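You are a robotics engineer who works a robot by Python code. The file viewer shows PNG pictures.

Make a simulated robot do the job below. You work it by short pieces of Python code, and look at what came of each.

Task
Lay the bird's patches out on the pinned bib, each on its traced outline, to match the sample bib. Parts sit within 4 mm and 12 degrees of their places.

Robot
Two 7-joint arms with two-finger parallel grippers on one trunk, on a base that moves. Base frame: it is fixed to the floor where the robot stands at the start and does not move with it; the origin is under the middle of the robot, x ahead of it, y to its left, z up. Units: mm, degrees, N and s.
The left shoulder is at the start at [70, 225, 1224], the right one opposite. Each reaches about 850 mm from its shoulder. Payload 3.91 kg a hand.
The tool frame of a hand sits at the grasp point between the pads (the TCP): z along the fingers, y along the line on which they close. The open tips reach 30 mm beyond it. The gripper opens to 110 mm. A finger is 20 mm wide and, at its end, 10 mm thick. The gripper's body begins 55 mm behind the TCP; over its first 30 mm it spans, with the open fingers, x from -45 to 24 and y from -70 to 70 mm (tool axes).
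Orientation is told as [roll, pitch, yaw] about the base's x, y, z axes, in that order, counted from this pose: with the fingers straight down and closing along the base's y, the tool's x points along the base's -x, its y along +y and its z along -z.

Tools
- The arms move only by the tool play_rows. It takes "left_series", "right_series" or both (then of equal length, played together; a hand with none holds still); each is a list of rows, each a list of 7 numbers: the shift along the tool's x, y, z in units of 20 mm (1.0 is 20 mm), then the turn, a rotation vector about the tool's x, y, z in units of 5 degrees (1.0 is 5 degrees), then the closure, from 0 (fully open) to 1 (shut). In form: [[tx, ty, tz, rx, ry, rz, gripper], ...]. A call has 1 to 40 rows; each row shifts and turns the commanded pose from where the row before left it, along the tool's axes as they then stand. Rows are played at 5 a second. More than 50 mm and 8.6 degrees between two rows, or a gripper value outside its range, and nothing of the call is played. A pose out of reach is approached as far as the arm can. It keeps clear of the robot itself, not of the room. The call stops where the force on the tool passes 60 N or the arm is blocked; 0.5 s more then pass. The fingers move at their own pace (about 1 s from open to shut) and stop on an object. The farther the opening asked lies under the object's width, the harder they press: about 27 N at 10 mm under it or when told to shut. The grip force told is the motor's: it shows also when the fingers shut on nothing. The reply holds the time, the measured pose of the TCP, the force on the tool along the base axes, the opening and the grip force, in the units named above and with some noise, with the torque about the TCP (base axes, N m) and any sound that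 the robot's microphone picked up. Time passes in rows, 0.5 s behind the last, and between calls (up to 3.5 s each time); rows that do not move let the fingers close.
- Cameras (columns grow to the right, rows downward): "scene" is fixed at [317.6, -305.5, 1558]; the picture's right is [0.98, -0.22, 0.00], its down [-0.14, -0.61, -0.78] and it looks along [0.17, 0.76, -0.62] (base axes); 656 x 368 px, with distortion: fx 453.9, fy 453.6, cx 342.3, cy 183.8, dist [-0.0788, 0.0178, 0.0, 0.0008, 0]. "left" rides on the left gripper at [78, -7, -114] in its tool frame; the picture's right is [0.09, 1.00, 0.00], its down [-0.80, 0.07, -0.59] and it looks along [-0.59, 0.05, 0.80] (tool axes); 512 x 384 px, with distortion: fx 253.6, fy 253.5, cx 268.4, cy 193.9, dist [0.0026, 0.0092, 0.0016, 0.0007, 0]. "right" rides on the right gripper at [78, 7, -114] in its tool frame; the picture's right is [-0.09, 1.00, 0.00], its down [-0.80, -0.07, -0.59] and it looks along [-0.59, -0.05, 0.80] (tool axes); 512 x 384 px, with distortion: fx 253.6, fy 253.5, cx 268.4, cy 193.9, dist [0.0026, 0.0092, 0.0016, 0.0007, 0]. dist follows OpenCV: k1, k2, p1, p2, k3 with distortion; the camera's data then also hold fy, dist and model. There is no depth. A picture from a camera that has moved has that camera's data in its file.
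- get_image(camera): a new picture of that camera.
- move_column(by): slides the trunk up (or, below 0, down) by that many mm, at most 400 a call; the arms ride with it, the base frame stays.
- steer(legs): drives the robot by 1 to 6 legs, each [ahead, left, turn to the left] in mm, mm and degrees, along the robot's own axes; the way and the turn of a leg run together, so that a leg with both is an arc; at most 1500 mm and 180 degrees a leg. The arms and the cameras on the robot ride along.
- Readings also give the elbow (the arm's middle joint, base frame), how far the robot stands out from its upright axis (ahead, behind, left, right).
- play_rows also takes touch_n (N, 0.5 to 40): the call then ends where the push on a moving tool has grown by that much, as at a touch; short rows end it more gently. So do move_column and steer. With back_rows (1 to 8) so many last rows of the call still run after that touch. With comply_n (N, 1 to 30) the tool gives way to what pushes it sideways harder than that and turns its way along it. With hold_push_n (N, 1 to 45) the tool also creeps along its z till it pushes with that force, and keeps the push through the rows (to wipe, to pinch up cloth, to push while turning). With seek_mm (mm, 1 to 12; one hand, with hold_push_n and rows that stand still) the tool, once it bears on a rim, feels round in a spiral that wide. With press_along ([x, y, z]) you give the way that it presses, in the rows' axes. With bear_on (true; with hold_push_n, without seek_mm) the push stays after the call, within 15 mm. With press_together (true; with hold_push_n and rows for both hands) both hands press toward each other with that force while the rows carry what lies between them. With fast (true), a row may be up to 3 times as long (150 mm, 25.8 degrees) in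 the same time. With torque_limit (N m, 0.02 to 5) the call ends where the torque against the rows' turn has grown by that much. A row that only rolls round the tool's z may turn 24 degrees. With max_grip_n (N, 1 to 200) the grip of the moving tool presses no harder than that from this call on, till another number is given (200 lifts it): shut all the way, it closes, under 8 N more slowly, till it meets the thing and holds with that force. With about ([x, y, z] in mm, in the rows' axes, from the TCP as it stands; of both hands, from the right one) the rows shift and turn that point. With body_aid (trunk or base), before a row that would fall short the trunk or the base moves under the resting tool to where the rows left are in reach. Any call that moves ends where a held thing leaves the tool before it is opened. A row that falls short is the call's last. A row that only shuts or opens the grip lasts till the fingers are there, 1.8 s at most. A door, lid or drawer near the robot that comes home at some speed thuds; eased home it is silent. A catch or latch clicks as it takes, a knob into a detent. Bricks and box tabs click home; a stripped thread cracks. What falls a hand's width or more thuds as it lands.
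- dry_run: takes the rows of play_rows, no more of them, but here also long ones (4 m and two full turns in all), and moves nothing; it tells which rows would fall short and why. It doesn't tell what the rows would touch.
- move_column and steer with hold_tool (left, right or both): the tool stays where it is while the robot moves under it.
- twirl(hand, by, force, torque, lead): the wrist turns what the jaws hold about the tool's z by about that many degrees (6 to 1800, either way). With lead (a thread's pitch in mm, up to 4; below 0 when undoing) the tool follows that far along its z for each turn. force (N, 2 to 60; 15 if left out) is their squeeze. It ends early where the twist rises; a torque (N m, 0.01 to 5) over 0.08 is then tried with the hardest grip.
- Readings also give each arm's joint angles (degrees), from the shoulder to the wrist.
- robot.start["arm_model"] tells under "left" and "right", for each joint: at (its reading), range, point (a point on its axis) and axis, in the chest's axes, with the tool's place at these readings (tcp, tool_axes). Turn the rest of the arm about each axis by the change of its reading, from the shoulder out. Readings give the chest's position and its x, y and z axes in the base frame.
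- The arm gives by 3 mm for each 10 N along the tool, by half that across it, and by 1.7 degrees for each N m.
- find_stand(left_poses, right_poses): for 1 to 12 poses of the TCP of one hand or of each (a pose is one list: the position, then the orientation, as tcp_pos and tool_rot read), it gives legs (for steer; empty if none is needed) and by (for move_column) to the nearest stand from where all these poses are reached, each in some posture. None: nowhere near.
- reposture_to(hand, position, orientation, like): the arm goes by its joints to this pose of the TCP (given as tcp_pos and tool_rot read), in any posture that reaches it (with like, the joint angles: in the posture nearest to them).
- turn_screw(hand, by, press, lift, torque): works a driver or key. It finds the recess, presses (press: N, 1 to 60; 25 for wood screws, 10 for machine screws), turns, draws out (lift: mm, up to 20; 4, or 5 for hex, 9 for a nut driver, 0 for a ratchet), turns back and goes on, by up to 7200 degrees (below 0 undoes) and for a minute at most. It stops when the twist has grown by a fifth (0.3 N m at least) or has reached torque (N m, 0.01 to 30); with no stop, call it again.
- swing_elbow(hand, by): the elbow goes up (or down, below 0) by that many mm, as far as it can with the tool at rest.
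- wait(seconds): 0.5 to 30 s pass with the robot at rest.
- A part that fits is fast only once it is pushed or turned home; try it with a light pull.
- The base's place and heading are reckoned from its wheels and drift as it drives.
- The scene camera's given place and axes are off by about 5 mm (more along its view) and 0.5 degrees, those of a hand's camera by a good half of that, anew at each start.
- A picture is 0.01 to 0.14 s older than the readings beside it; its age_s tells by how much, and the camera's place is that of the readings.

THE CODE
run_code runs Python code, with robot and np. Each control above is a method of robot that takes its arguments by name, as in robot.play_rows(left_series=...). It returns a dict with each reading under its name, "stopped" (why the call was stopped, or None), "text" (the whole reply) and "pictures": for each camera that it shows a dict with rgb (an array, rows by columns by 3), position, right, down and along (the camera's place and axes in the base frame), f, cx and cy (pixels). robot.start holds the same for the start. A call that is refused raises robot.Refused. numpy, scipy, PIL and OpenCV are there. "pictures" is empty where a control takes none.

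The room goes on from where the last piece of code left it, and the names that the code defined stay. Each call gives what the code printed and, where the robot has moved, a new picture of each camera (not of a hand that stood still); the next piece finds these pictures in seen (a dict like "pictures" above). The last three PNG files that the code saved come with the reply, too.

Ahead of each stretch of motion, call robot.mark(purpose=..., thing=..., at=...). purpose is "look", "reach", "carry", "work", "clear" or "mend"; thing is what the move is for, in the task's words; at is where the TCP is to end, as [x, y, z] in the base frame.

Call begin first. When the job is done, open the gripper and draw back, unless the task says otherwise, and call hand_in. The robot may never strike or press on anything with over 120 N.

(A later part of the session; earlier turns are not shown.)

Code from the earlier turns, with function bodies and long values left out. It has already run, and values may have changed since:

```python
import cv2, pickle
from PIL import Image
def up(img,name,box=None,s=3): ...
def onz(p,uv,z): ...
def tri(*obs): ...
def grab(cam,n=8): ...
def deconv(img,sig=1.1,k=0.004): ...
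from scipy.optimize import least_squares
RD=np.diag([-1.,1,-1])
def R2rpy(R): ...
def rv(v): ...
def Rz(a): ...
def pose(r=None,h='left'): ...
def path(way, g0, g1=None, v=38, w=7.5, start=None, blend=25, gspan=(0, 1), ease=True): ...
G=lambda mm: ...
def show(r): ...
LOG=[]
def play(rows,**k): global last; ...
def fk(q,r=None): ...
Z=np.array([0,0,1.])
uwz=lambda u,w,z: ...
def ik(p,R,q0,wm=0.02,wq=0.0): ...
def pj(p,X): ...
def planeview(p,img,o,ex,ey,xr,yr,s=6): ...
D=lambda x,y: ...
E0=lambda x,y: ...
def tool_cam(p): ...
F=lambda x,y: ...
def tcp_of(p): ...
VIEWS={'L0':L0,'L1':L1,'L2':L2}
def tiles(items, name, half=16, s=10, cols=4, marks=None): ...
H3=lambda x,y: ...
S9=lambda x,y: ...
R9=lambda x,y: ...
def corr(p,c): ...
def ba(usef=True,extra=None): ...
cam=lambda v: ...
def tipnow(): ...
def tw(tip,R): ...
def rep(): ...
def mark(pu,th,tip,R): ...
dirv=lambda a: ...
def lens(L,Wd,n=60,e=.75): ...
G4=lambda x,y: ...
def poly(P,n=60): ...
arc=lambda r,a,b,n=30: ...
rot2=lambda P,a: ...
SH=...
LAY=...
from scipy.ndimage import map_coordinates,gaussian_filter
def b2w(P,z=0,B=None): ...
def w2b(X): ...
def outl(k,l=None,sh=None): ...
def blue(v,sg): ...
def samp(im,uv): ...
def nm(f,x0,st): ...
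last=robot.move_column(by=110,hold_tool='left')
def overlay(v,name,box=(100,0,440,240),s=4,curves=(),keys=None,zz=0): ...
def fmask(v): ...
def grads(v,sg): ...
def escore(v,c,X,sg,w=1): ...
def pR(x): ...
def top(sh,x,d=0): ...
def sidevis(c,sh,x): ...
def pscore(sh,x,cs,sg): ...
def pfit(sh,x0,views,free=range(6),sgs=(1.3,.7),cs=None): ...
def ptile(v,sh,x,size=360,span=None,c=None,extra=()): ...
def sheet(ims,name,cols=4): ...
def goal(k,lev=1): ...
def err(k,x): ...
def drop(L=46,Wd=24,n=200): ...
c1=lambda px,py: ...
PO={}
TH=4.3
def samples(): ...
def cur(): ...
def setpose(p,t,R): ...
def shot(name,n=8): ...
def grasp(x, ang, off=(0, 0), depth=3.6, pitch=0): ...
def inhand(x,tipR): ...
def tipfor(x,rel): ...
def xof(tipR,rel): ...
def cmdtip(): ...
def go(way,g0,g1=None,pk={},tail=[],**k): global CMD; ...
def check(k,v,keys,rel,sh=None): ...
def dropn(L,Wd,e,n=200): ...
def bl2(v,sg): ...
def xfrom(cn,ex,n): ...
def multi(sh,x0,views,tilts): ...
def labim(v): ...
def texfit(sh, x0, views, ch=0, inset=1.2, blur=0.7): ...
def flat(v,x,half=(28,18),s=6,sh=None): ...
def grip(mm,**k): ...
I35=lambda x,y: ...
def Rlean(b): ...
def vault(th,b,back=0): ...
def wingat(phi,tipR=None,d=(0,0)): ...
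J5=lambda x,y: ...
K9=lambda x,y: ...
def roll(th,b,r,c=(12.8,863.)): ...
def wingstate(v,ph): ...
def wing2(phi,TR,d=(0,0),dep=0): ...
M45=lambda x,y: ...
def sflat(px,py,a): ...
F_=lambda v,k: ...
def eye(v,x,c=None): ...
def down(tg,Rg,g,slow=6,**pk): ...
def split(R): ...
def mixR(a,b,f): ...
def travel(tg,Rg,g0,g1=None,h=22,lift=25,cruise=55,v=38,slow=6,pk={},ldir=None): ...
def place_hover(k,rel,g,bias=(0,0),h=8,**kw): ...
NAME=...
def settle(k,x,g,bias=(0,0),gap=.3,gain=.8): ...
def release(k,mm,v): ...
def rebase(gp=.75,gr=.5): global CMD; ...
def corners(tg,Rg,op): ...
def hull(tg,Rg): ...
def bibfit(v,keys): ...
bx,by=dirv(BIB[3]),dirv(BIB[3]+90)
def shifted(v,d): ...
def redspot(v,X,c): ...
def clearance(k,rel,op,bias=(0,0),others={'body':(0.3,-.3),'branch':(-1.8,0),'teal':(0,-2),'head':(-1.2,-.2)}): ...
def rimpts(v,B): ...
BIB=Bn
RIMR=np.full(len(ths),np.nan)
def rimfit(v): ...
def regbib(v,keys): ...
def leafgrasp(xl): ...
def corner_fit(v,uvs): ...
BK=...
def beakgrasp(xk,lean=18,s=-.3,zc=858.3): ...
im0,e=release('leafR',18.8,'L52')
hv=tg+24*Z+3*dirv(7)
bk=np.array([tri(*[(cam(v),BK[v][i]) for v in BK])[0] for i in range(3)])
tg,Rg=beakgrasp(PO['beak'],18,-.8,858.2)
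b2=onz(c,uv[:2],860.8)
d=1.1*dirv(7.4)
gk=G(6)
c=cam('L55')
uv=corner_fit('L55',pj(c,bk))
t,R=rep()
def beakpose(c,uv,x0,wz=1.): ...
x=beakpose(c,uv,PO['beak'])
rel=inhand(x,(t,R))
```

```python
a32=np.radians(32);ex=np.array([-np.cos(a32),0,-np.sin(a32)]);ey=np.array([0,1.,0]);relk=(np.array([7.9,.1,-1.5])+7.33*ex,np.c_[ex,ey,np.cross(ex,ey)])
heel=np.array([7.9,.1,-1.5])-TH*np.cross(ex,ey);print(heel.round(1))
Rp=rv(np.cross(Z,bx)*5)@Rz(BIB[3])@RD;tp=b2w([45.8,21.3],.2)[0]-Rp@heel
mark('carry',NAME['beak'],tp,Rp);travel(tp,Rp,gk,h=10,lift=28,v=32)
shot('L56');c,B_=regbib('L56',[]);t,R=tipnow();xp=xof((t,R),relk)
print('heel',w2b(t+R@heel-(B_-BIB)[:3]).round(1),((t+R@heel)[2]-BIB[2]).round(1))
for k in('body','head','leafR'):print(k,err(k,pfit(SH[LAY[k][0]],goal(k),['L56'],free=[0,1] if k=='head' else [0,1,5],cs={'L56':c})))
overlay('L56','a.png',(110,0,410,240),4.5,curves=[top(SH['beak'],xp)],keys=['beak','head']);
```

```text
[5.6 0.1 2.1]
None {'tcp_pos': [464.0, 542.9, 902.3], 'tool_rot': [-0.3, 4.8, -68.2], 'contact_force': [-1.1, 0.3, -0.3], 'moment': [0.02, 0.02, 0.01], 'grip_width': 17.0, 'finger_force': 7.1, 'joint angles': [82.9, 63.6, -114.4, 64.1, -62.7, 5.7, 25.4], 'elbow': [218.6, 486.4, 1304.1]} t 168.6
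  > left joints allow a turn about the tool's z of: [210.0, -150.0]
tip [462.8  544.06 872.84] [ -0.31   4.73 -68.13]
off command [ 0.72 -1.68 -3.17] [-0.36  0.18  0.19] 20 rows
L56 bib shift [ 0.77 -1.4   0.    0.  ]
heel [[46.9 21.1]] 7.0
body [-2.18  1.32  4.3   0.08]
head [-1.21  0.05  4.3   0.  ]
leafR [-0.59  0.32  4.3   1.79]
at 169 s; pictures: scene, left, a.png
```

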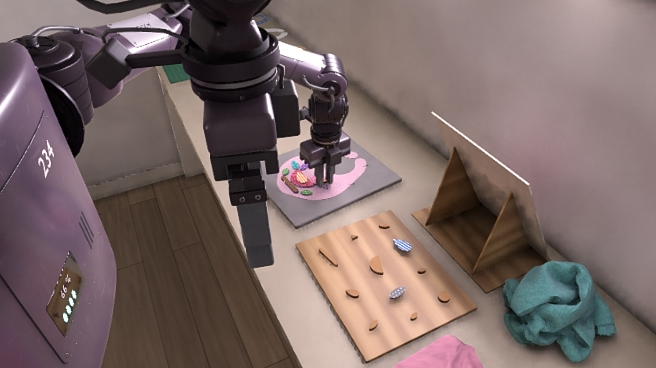

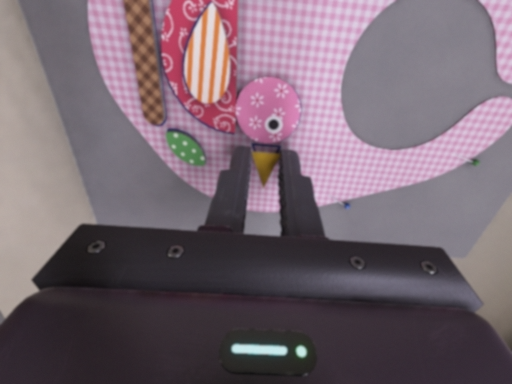

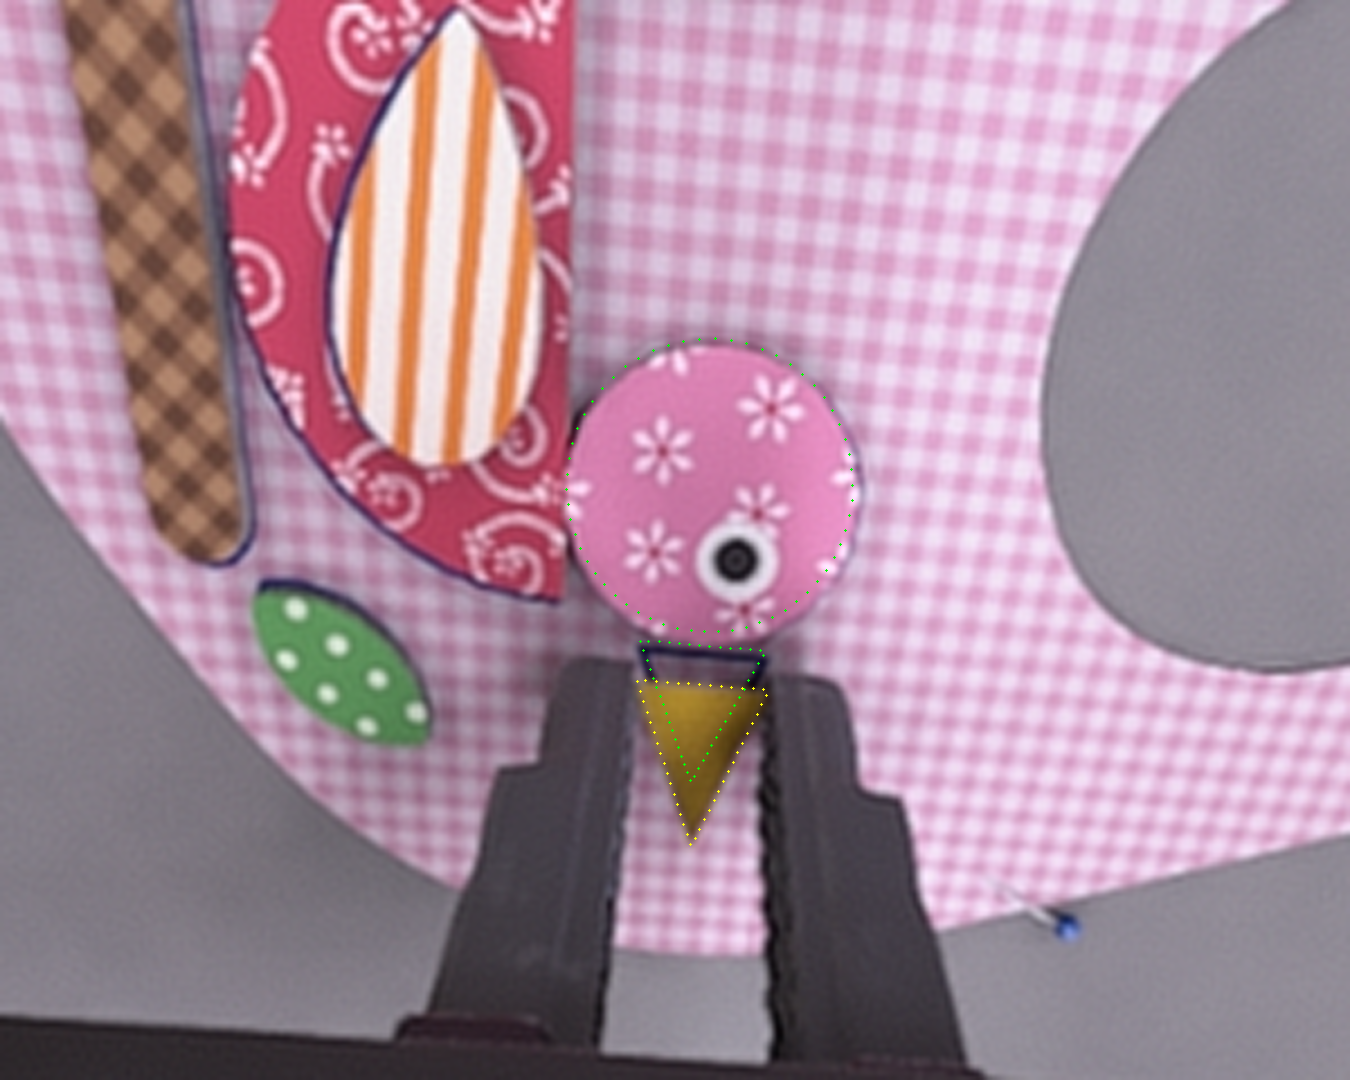

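```python
t,R=cmdtip();go([(t-.6*bx-6.4*Z,R)],gk,v=1.6,pk=dict(touch_n=2.))
shot('L57');c,B_=regbib('L57',[]);t,R=tipnow();xp=xof((t,R),relk)
print('heel',w2b(t+R@heel-(B_-BIB)[:3]).round(1),((t+R@heel)[2]-BIB[2]).round(1))
overlay('L57','a.png',(190,60,340,210),7,curves=[top(SH['beak'],xp)],keys=['beak','head']);
```

```text
None {'tcp_pos': [463.7, 545.1, 895.8], 'tool_rot': [-0.3, 4.8, -68.2], 'contact_force': [1.0, -0.4, 1.0], 'moment': [-0.01, 0.02, 0.0], 'grip_width': 17.0, 'finger_force': 7.0, 'joint angles': [82.0, 62.9, -114.5, 62.9, -61.9, 6.2, 25.2], 'elbow': [219.2, 483.6, 1296.9]} t 170.3
  > left joints allow a turn about the tool's z of: [210.0, -160.0]
tip [463.37 546.62 866.22] [ -0.22   4.76 -68.19]
off command [ 1.5   0.32 -3.39] [-0.31  0.12  0.12] 7 rows
L57 bib shift [0.89 0.49 0.   0.  ]
heel [[46.5 21.8]] 0.3
at 170 s; pictures: scene, left, a.png
```

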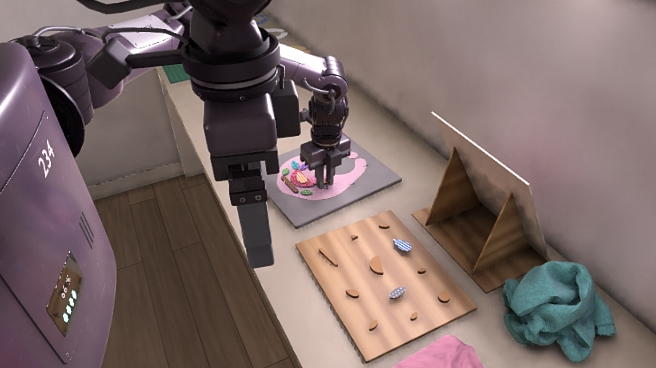

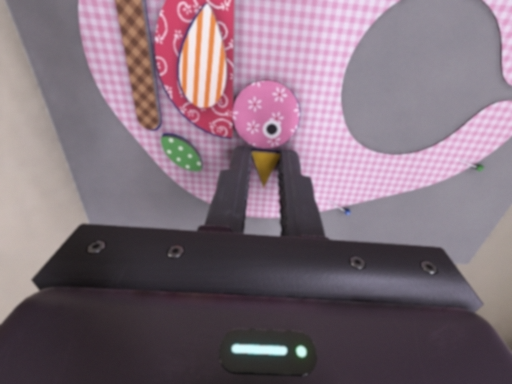

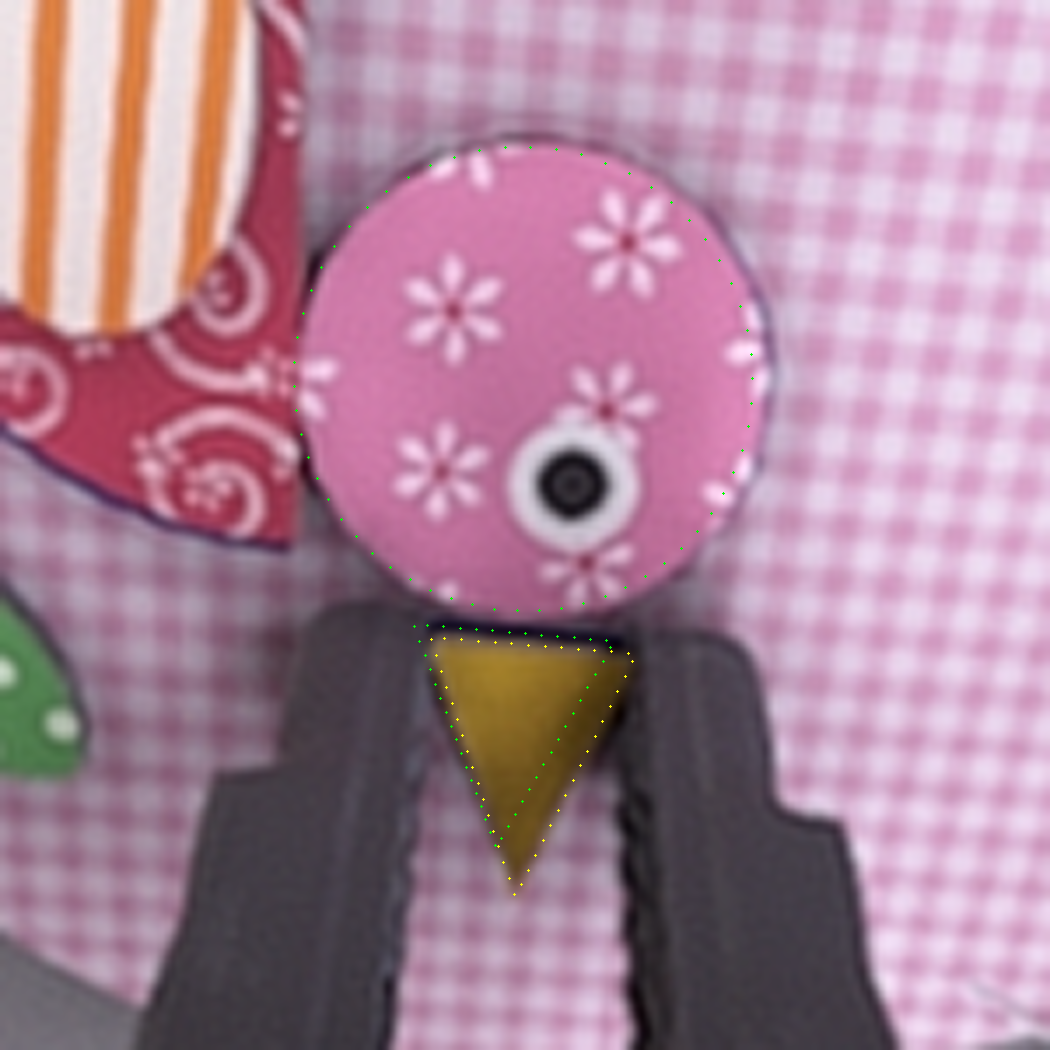

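```python
im0,e=release('beak',22.5,'L58');c=regbib('L58',[])[0]
P3=np.array([[-7.33,-9],[-7.33,9],[14.67,0]]);g=goal('beak');g[:3]+=e[0]*bx+e[1]*by
uv=corner_fit('L58',pj(c,top(P3,g)));print(w2b(onz(c,uv,g[2])).round(1))
sheet([im0],'a.png',1)
```

```text
None {'tcp_pos': [463.0, 545.1, 896.0], 'tool_rot': [0.0, 4.4, -68.1], 'contact_force': [0.5, 0.9, -0.2], 'mean force': [0.01, -0.08, 0.01], 'moment': [0.02, -0.01, -0.02], 'grip_width': 22.3, 'finger_force': 0.0, 'joint angles': [82.0, 63.5, -114.3, 63.5, -61.5, 6.0, 25.2], 'elbow': [218.3, 484.4, 1299.5]} t 170.9
  > left joints allow a turn about the tool's z of: [210.0, -160.0]
L58 bib shift [0.26 0.83 0.   0.  ]
released beak [1.45 0.26 4.3  1.74]
L58 bib shift [0.26 0.83 0.   0.  ]
[[46.6 12. ]
 [46.2 30.1]
 [68.  21.7]]
at 171 s; pictures: scene, left, a.png
```

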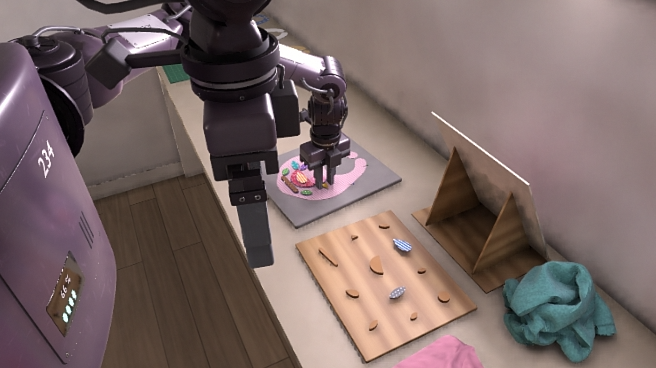

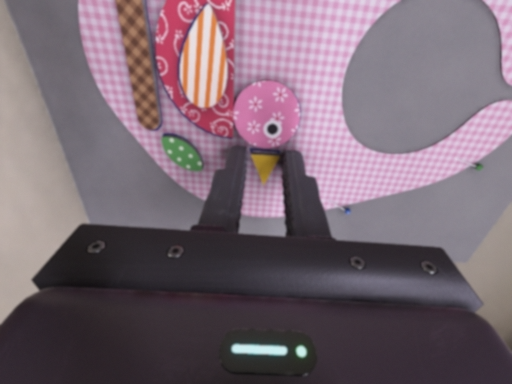

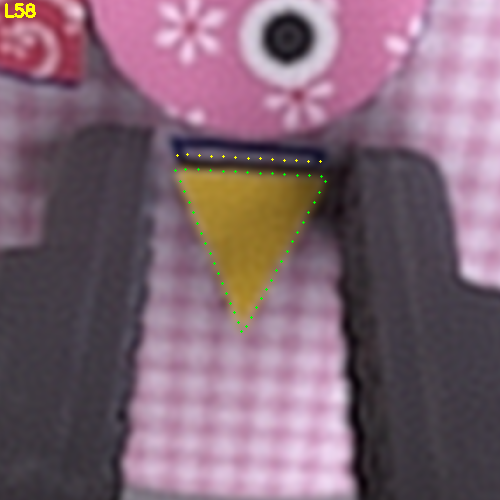

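```python
rebase(.7);t,R=cmdtip();Rf=rv(np.cross(Z,bx)*11)@Rz(BIB[3])@RD;tf=b2w([15,0],125)[0]
mark('clear','bib with the laid patches',tf,Rf)
go([(t+35*Z,R),(tf,Rf)],G(22.5),0.,v=22,gspan=(.4,1))
shot('L59',20);c,B_=regbib('L59',[]);th,r_=rimpts('L59',B_);d=r_-RIMR;print('rim residual',np.nanmedian(d).round(2),np.nanmedian(np.abs(d)).round(2))
FIN={}
for k,d0 in dict(body=(-1.3,1),branch=(-1.5,0),head=(-.5,0),beak=(1.5,.3),teal=(0,-2),purple=(.5,-.5),leafL=(-1.5,0),leafR=(.3,0),wing=(-.5,1.3)).items():
    g=goal(k,2 if k=='wing' else 1);g[:3]+=d0[0]*bx+d0[1]*by;x=pfit(SH[LAY[k][0]],g,['L59'],free=[0,1] if k=='head' else [0,1,5],cs={'L59':c},sgs=(.7,))
    if k=='head':x[5]=eye('L59',x,c)[0]
    FIN[k]=x;e=err(k,x);print(k,e,np.hypot(*e[:2]).round(1))
im=planeview(c,VIEWS['L59']['dc'],np.r_[BIB[:2],BIB[2]+TH],bx,by,(-95,85),(-65,55),8).copy()
for k in LAY:
    X=top(SH[LAY[k][0]],goal(k,2 if k=='wing' else 1));Pb=w2b(onz(c,pj(c,X),BIB[2]+TH))
    for a,b in Pb:cv2.circle(im,(int((a+95)*8),int((55-b)*8)),2,(0,255,0),-1)
Image.fromarray(im).save('a.png')
```

```text
None {'tcp_pos': [431.0, 567.5, 1016.9], 'tool_rot': [-0.1, 10.9, -68.3], 'contact_force': [-0.4, -0.3, 0.1], 'moment': [0.0, 0.05, 0.04], 'grip_width': 110.2, 'finger_force': 0.1, 'joint angles': [100.9, 74.6, -113.7, 77.0, -82.2, -4.3, 24.1], 'elbow': [166.4, 508.3, 1340.7]} t 172.8
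  > left joints allow a turn about the tool's z of: [200.0, -150.0]
tip [429.35 572.61 987.93] [ -0.15  10.9  -68.26]
off command [ 0.81 -0.09 -1.27] [-0.15  0.1   0.06] 8 rows
L59 bib shift [-0.33  0.11  0.    0.  ]
rim residual -0.2 0.2
body [-1.72  1.39  4.3   0.29] 2.2
branch [-0.74  0.04  4.3   0.46] 0.7
head [-0.86 -0.03  4.3   1.74] 0.9
beak [1.33 0.52 4.3  2.97] 1.4
teal [ 0.39 -1.81  4.3   0.21] 1.9
purple [ 0.3  -0.5   4.3   1.29] 0.6
leafL [-0.84 -0.52  4.3  -0.93] 1.0
leafR [-0.2   0.47  4.3   2.71] 0.5
wing [-1.77  3.2   8.6   1.2 ] 3.7
at 173 s; pictures: scene, left, a.png
```

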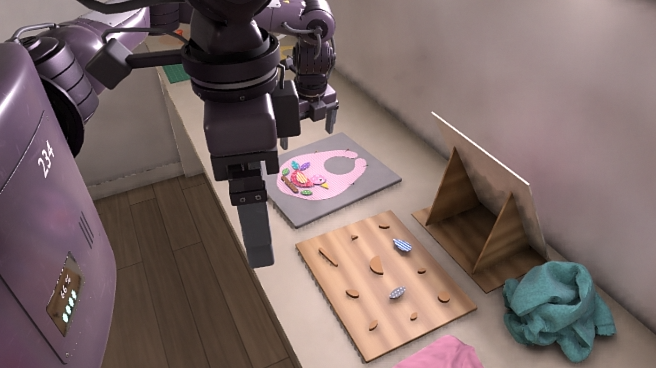

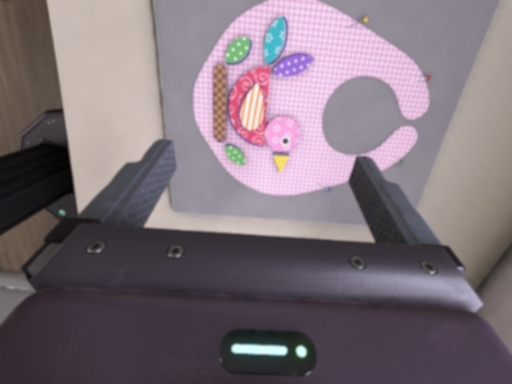

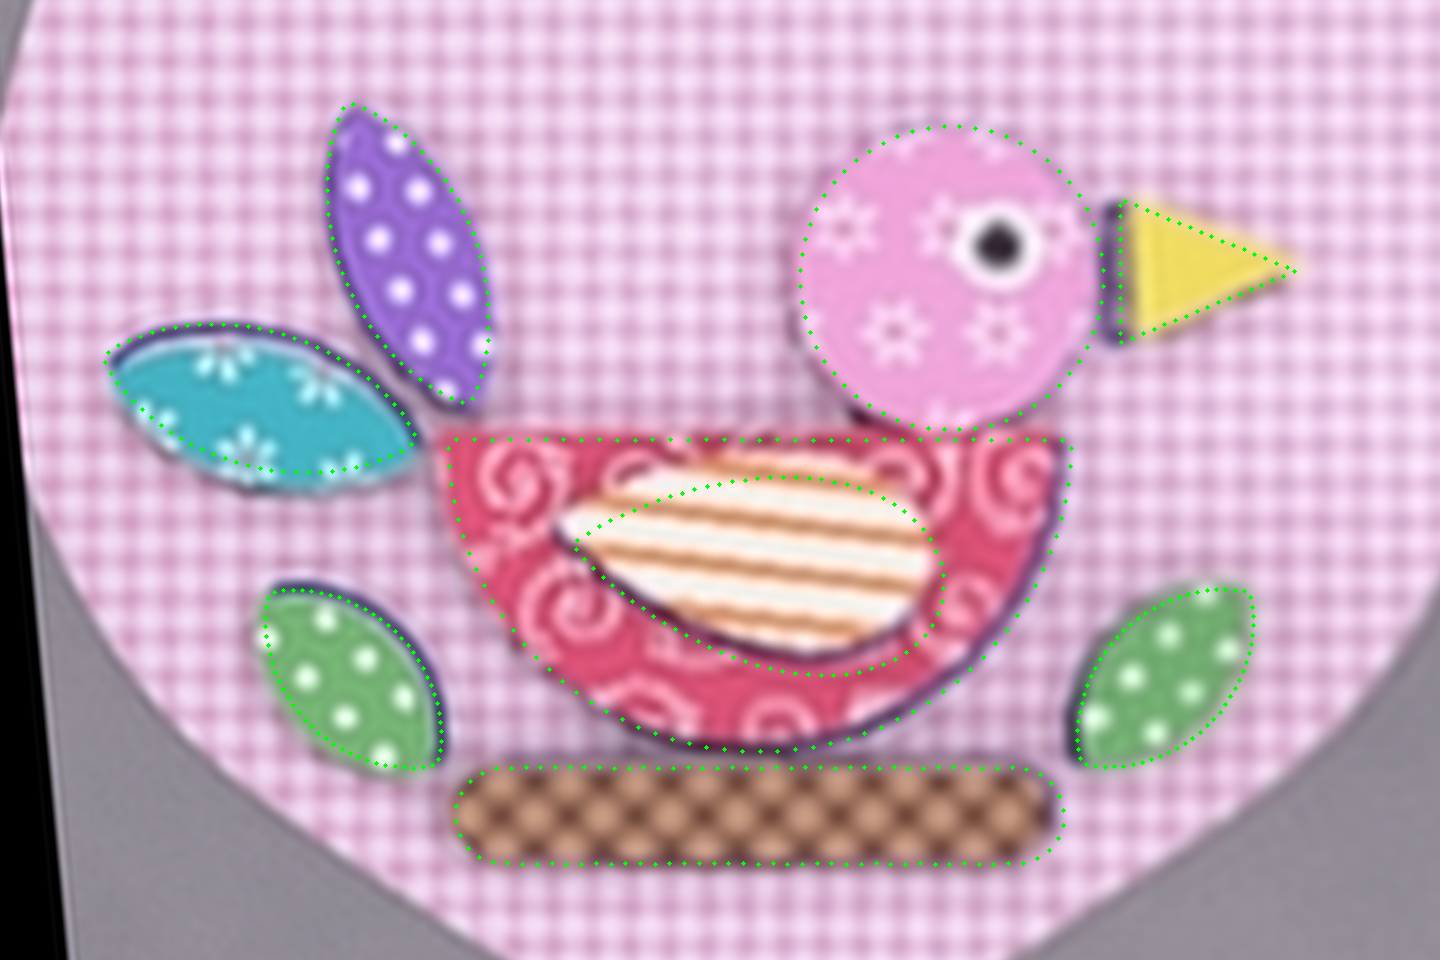

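```python
rebase(.5);Rp=Rz(BIB[3])@RD;tq=b2w([-13,1.4+7.5+9.5+2.8],1.2)[0];mark('mend','body patch',tq,Rp)
go([(tq+35*Z,Rp),(tq+8*Z,Rp)],0.,G(15),v=22,gspan=(0,.6),tail=[((tq+5*Z,Rp),1.5)])
shot('L60',5);c,B_=regbib('L60',[]);t,R=tipnow();tb_=w2b(t-(B_-BIB)[:3])[0];print(tb_.round(1),t[2]-BIB[2],last['left_grip_width'])
overlay('L60','a.png',(150,60,350,240),6,curves=[top(SH['body'],FIN['body'])+(B_-BIB)[:3]],keys=[]);
```

```text
None {'tcp_pos': [436.5, 606.3, 900.3], 'tool_rot': [-0.5, 0.0, -68.3], 'contact_force': [-1.3, -0.9, 5.1], 'moment': [-0.1, 0.15, 0.01], 'grip_width': 55.4, 'finger_force': 1.2, 'joint angles': [82.4, 66.3, -118.6, 54.1, -58.6, 17.4, 15.1], 'elbow': [205.8, 492.7, 1300.1]} t 177.1
  > left joints allow a turn about the tool's z of: [200.0, -170.0]
tip [436.9  606.28 870.91] [ -0.31  -0.05 -68.27]
off command [-0.98 -0.28  0.51] [-0.16  0.27  0.02] 10 rows
L60 bib shift [-0.31 -0.96  0.    0.  ]
[-13.4  20.6] 7.189308663723978 55.4
at 179 s; pictures: scene, left, a.png
```

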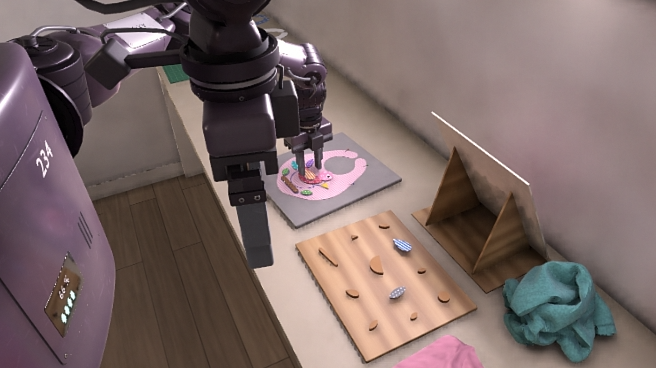

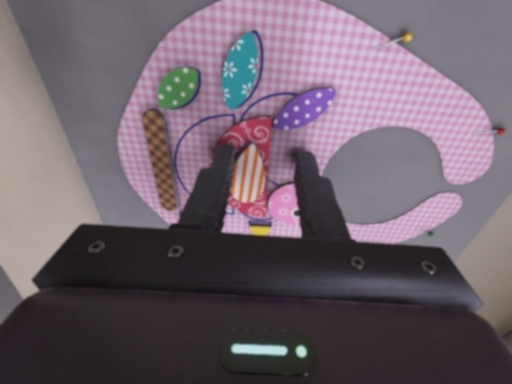

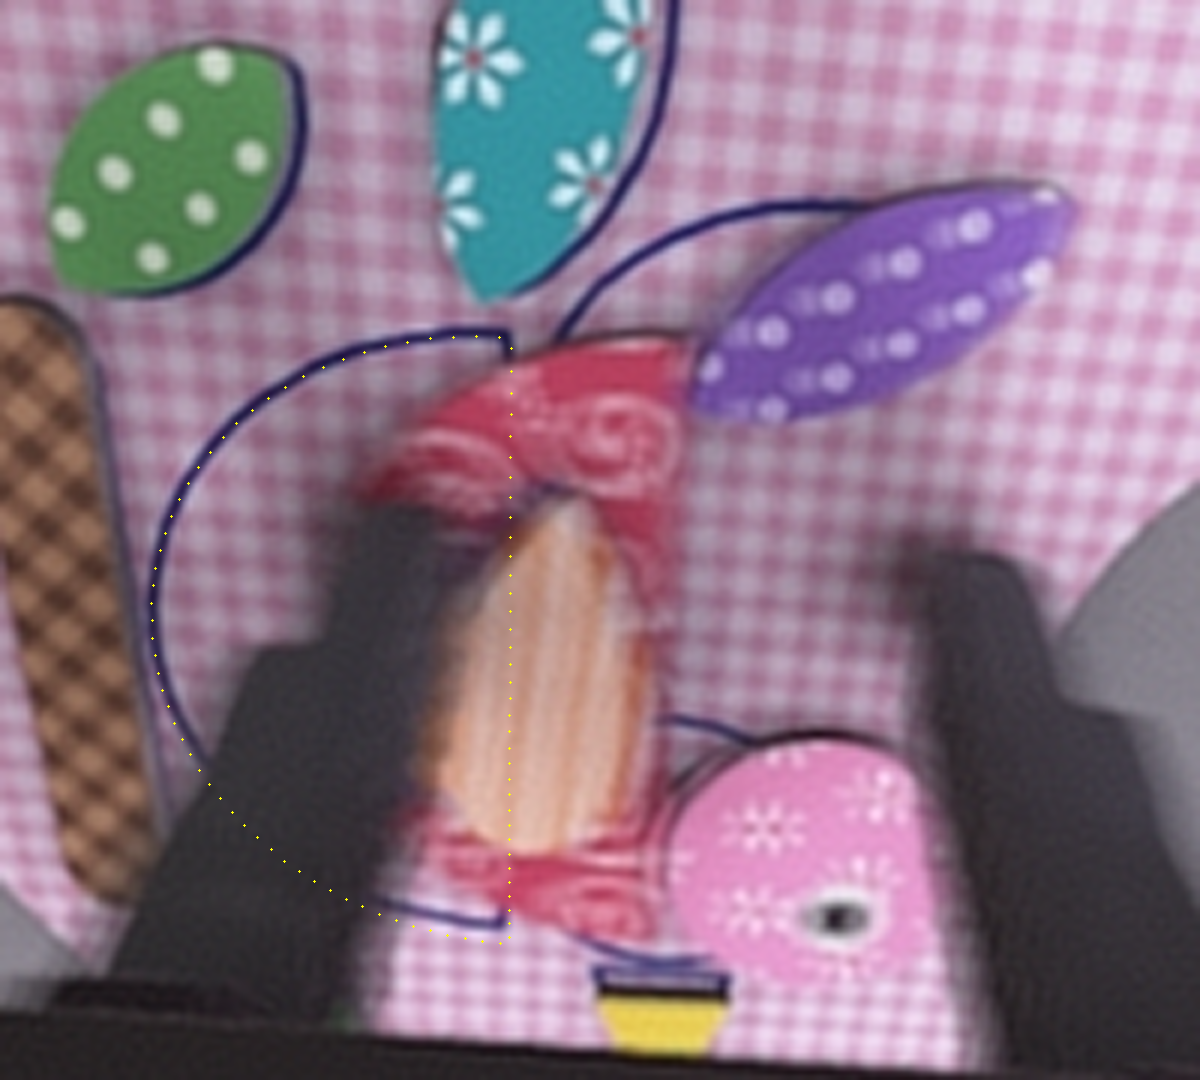

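```python
p_=robot.get_image(camera='left')['pictures']['left'];q_=robot.get_image(camera='left')['pictures']['left']
a_=gaussian_filter(p_['rgb'].mean(2),1);b_=gaussian_filter(q_['rgb'].mean(2),1);print(np.abs(a_/a_.mean()-b_/b_.mean()).max())
up(deconv(q_['rgb'],1.,.02),'a.png',(110,0,410,240),4.5)
```

```text
0.018948980118421888
at 180 s; pictures: a.png
```

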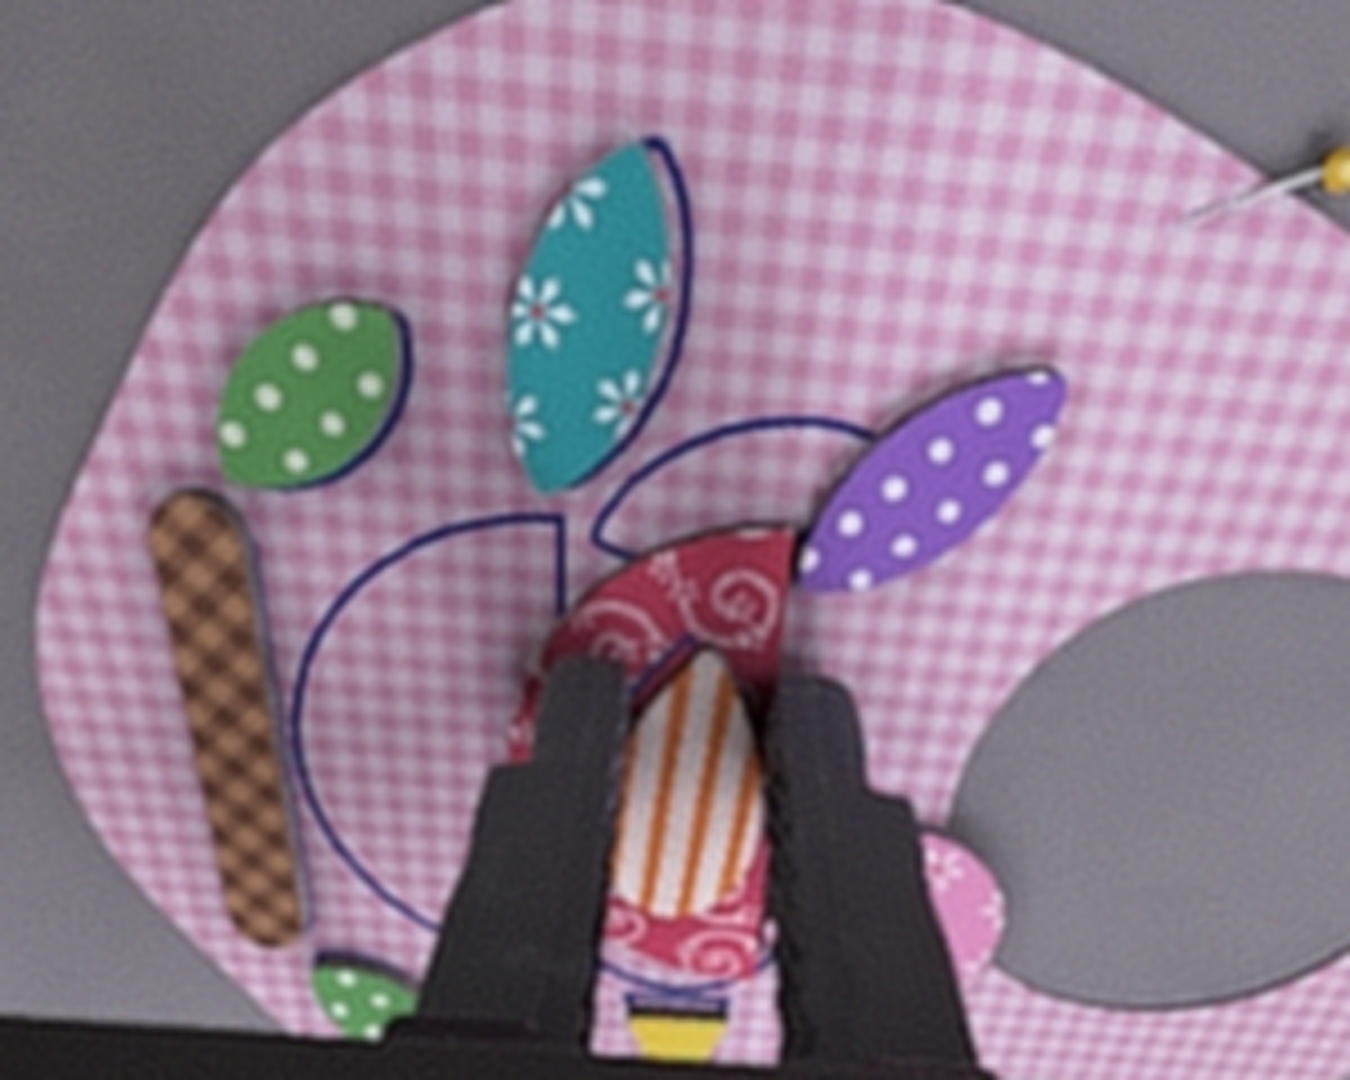

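```python
last=robot.wait(seconds=.5);LOG.append(last);show(last)
shot('L61',14);VIEWS['S9']=grab('scene',4);c,B_=regbib('L61',[]);t,R=rep();print('tip in bib',w2b(t-(B_-BIB)[:3]).round(1))
N45=lambda x,y:(110+(x+.5)/4.5-.5,(y+.5)/4.5-.5)
print('body corner',w2b(onz(c,N45(797,527),BIB[2]+TH)).round(1),'wing ends',w2b(onz(c,[N45(709,645),N45(670,917)],BIB[2]+2*TH)).round(1))
def at(k,dx,dy,da=0):
    g=goal(k,2 if k=='wing' else 1);g[:3]+=dx*bx+dy*by;g[5]+=da;return g
ST={}
pe=onz(c,[N45(801,590),N45(1066,372)],BIB[2]+TH)
ST['purple']=pfit(SH['tail'],np.r_[pe.mean(0),0,0,np.degrees(np.arctan2(*(pe[1]-pe[0])[1::-1]))],['L61'],free=[0,1,5],cs={'L61':c})
ST['body']=pfit(SH['body'],at('body',-3,33),['L61'],free=[0,1,5],cs={'L61':c})
for k in('teal','leafL','branch'):ST[k]=pfit(SH[LAY[k][0]],FIN[k],['L61'],free=[0,1,5],cs={'L61':c},sgs=(.7,))
for k in ST:print(k,err(k,ST[k]))
overlay('L61','a.png',(110,0,410,240),4.5,curves=[top(SH[LAY[k][0]],ST[k])+(B_-BIB)[:3] for k in('body','purple')]);
overlay('S9','b.png',(265,135,375,215),11,keys=[]);
```

```text
None {'tcp_pos': [438.2, 606.1, 901.0], 'tool_rot': [-0.3, 0.0, -68.2], 'contact_force': [-0.3, -0.2, 4.4], 'mean force': [-1.17, 0.04, 4.02], 'moment': [-0.07, 0.01, -0.04], 'grip_width': 14.9, 'finger_force': 0.0, 'joint angles': [82.2, 66.3, -118.2, 54.0, -58.7, 17.2, 15.1], 'elbow': [204.4, 494.0, 1301.7]} t 180.4
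L61 bib shift [-0.17 -0.72  0.    0.  ]
tip [437.51 605.98 871.41] [ -0.3   -0.06 -68.17]
tip in bib [[-13.2  21.1]]
body corner [[-42.3  31.4]] wing ends [[-26.9  21.5]
 [ 19.8  19.5]]
purple [-4.68 22.81  4.3  24.41]
body [-3.01 31.65  4.3   1.62]
teal [-0.3  -2.01  4.3   1.07]
leafL [-1.63 -0.43  4.3  -0.18]
branch [-1.59  0.51  4.3  -0.07]
at 180 s; pictures: scene, left, a.png, b.png
```

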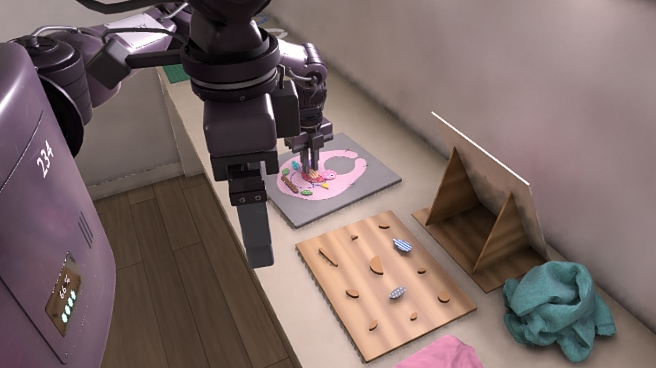

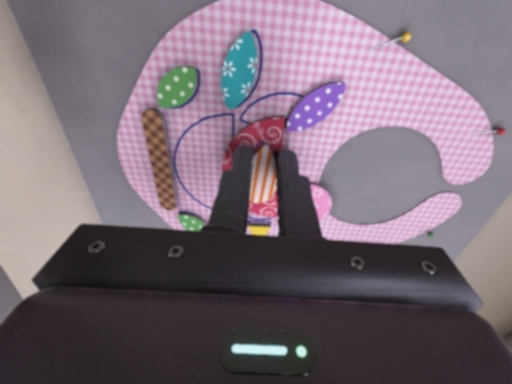

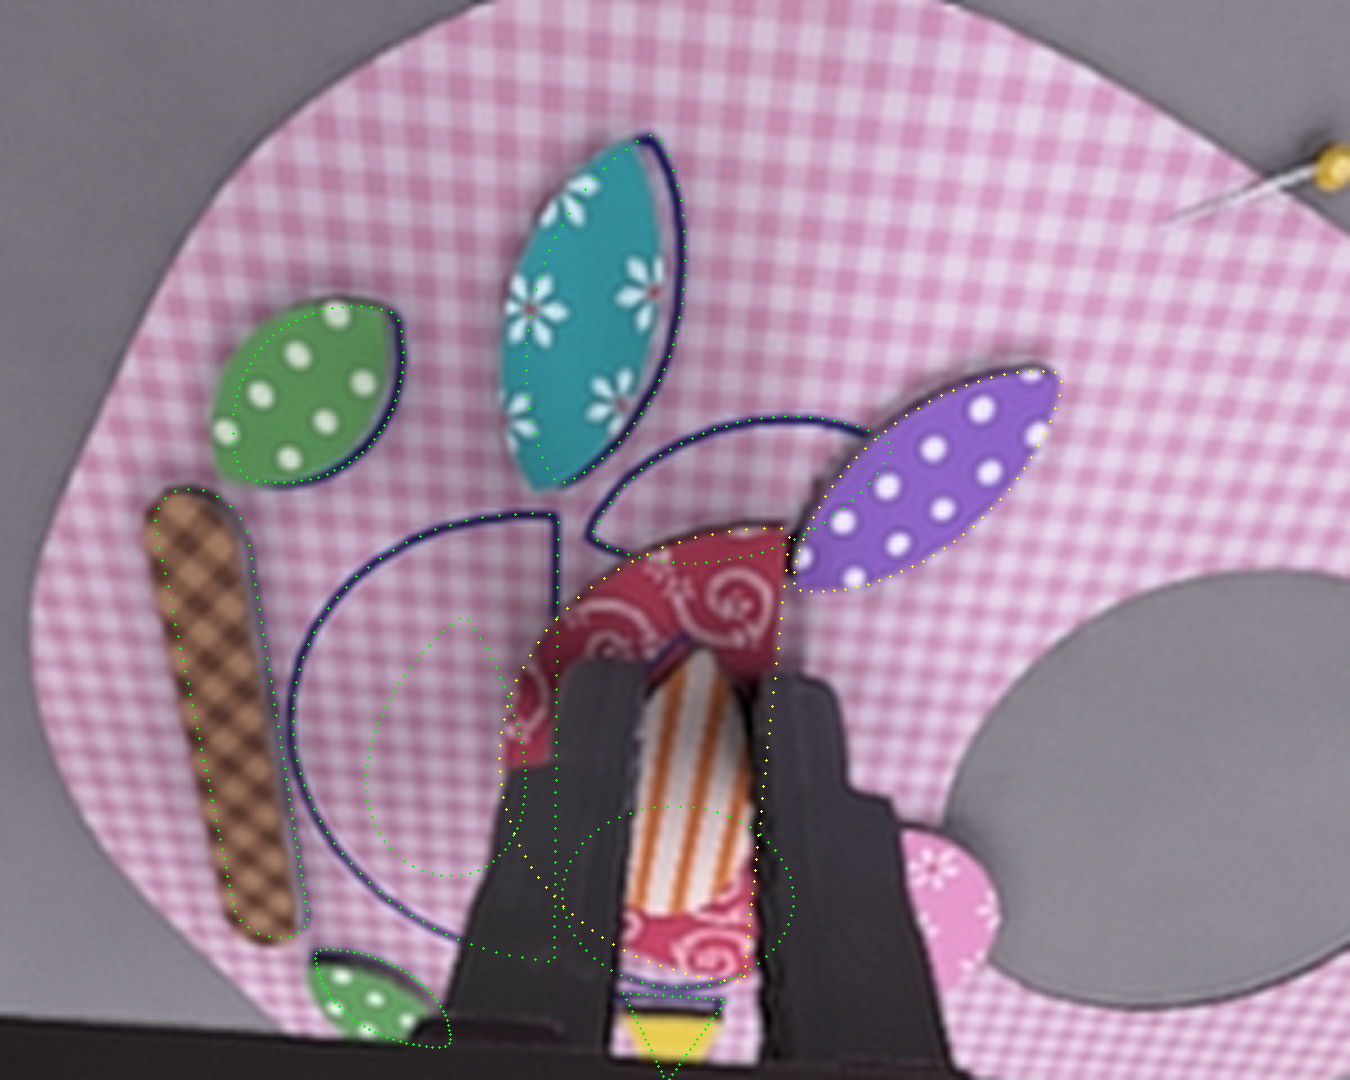

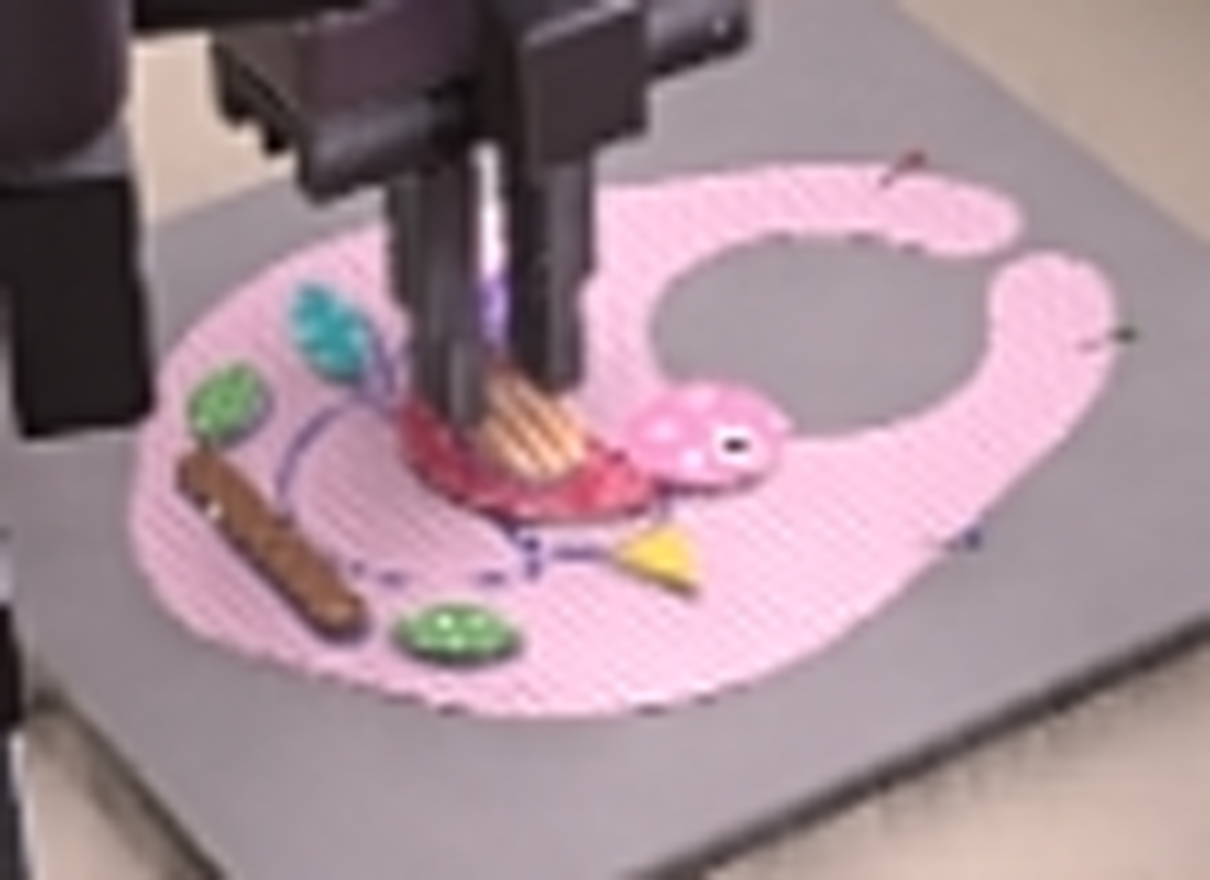

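```python
t,R=cmdtip();mark('mend','body and wing patches',t+2.5*bx-34*by,R)
go([(t+2.0*bx-10*by,Rz(-.7)@R),(t+2.5*bx-27*by,Rz(-1.5)@R)],G(15),v=3.5,blend=3,pk=dict(touch_n=6.))
def wingends(v,c):
    # outline of the pale/orange wing against the red body: fit on the green channel only
    g=gaussian_filter(np.clip(VIEWS[v]['dc'][...,1].astype('f4')/(VIEWS[v]['dc'][...,0].astype('f4')+5),0,.55),.7);gy,gx=np.gradient(g);return np.hypot(gx,gy)*fmask(v)
def state(v,xb0,xw0):
    shot(v,10);c,B=regbib(v,[]);t,R=tipnow();print('tip in bib',w2b(t-(B-BIB)[:3]).round(1))
    xb_=pfit(SH['body'],xb0,[v],free=[0,1,5],cs={v:c},sgs=(2,1.2,.7));g=wingends(v,c)
    def f(y):
        x=xw0.copy();x[[0,1,5]]=y;return -samp(g,pj(c,top(SH['wing'],x))).sum()
    xw_=xw0.copy();xw_[[0,1,5]]=nm(f,xw0[[0,1,5]],[1,1,2]);print('body',err('body',xb_),'wing',err('wing',xw_))
    overlay(v,'a.png',(150,40,450,240),4.5,curves=[top(SH['body'],xb_)+(B-BIB)[:3],top(SH['wing'],xw_)+(B-BIB)[:3]],keys=['head','purple']);return c,xb_,xw_
c,xb_,xw_=state('L62',at('body',-.5,6),at('wing',-.2,9.5,4))
```

```text
stopped in row 3 (left hand): the force on the tool changed by as much as was asked; the commanded pose now lies on the row's line, as far along as the tool got {'tcp_pos': [437.5, 605.7, 900.8], 'tool_rot': [0.1, -0.1, -68.5], 'contact_force': [0.7, -0.9, 1.8], 'moment': [0.01, -0.03, 0.02], 'grip_width': 15.1, 'finger_force': 0.0, 'joint angles': [82.4, 67.2, -117.8, 55.4, -58.4, 16.4, 15.1], 'elbow': [201.0, 496.9, 1303.3]} t 181.6
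  > left joints allow a turn about the tool's z of: [200.0, -170.0]
  > stopped in row 3 (left hand): the force on the tool changed by as much as was asked; the commanded pose now lies on the row's line, as far along as the tool got
tip [437.84 605.42 871.33] [  0.07  -0.1  -68.47]
off command [24.12 11.18  0.93] [-0.07 -0.11  1.32] 10 rows
L62 bib shift [ 0.93 -0.28  0.    0.  ]
tip in bib [[-12.6  20. ]]
body [-3.32  2.6   4.3   2.69] wing [-2.22  5.33  8.6  -6.16]
at 182 s; pictures: scene, a.png
```

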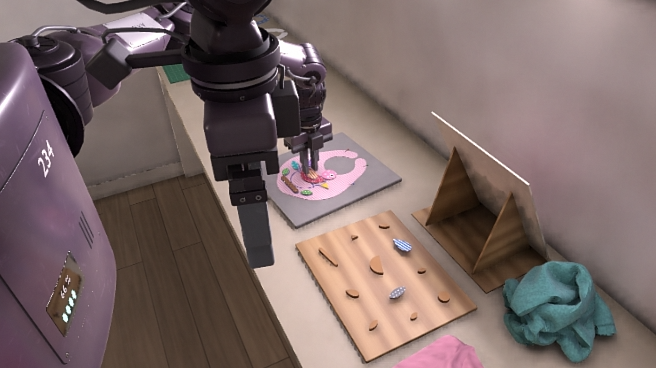

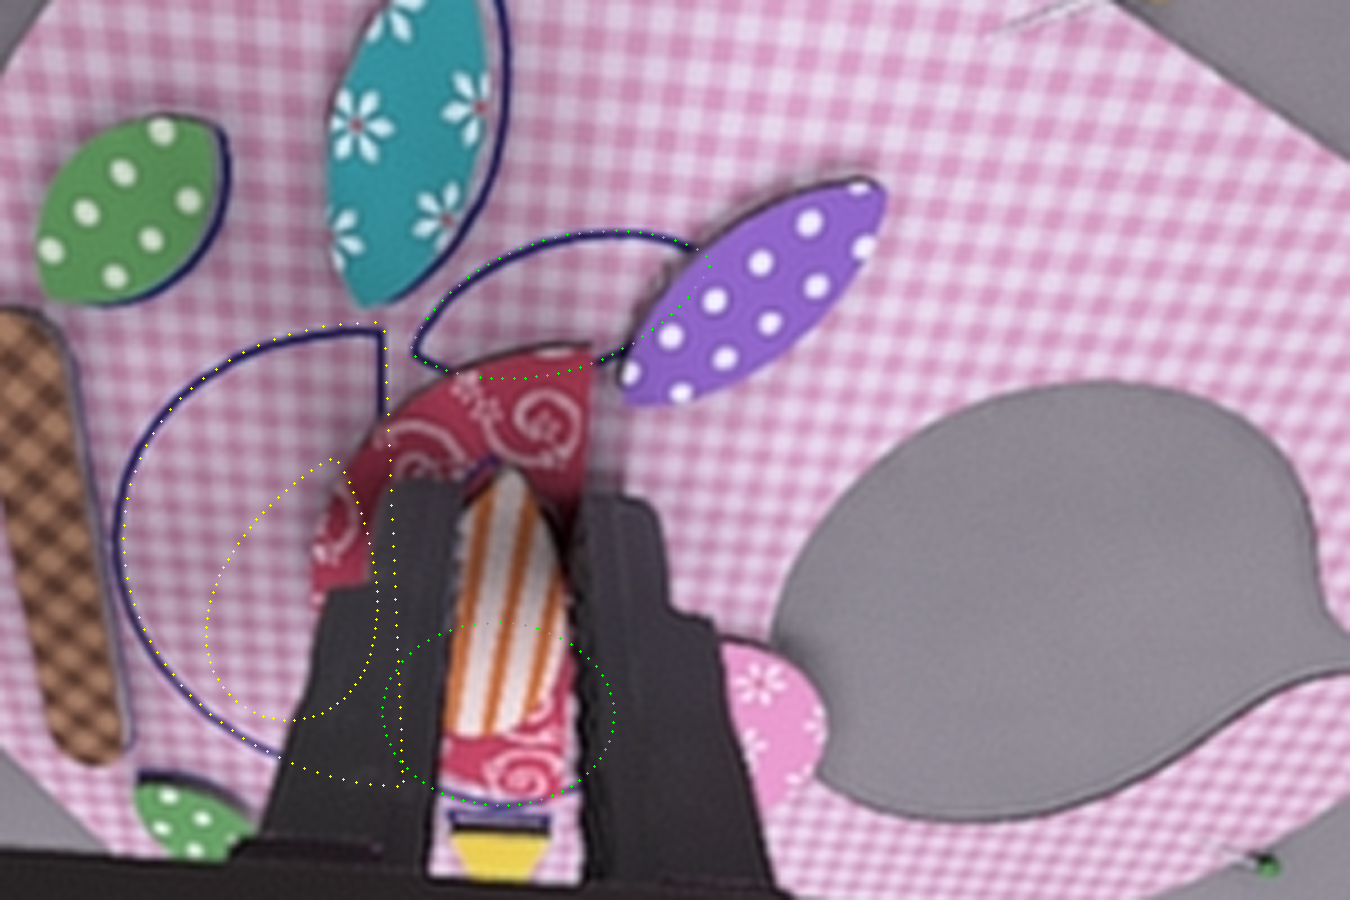

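```python
xb_=pfit(SH['body'],at('body',-2.5,28.5,1),['L62'],free=[0,1,5],cs={'L62':c});e=err('body',xb_);print(e)
CMD=cur();t,R=cmdtip();dx=-e[0]-.2;dy=5-e[1]
go([(t+.8*dx*bx+.4*dy*by,Rz(-e[3]/2)@R),(t+dx*bx+dy*by,Rz(-e[3])@R)],G(15),v=2.5,blend=3,pk=dict(hold_push_n=2.))
CMD=(np.r_[CMD[0][:2],cur()[0][2]],CMD[1])
c,xb_,xw_=state('L63',at('body',-.5,6),at('wing',-.2,9.5,4))
```

```text
[-1.75 28.83  4.3   1.25]
None {'tcp_pos': [414.6, 595.7, 900.7], 'tool_rot': [0.0, 0.0, -70.1], 'contact_force': [0.9, -0.3, 0.8], 'moment': [0.02, -0.06, 0.02], 'grip_width': 15.2, 'finger_force': 0.5, 'joint angles': [83.3, 72.9, -116.9, 64.2, -58.4, 11.8, 15.3], 'elbow': [174.9, 505.5, 1309.8]} t 184.5
  > left joints allow a turn about the tool's z of: [190.0, -160.0]
tip [414.72 595.33 871.41] [  0.08   0.04 -70.05]
off command [-1.55  0.16  0.08] [ 0.14  0.04 -0.34] 12 rows
L63 bib shift [-0.29 -0.17  0.    0.  ]
tip in bib [[-11.2  -4.1]]
body [-15.74  -1.7    4.3   -2.24] wing [-0.38  9.3   8.6   2.83]
at 185 s; pictures: scene, left, a.png
```

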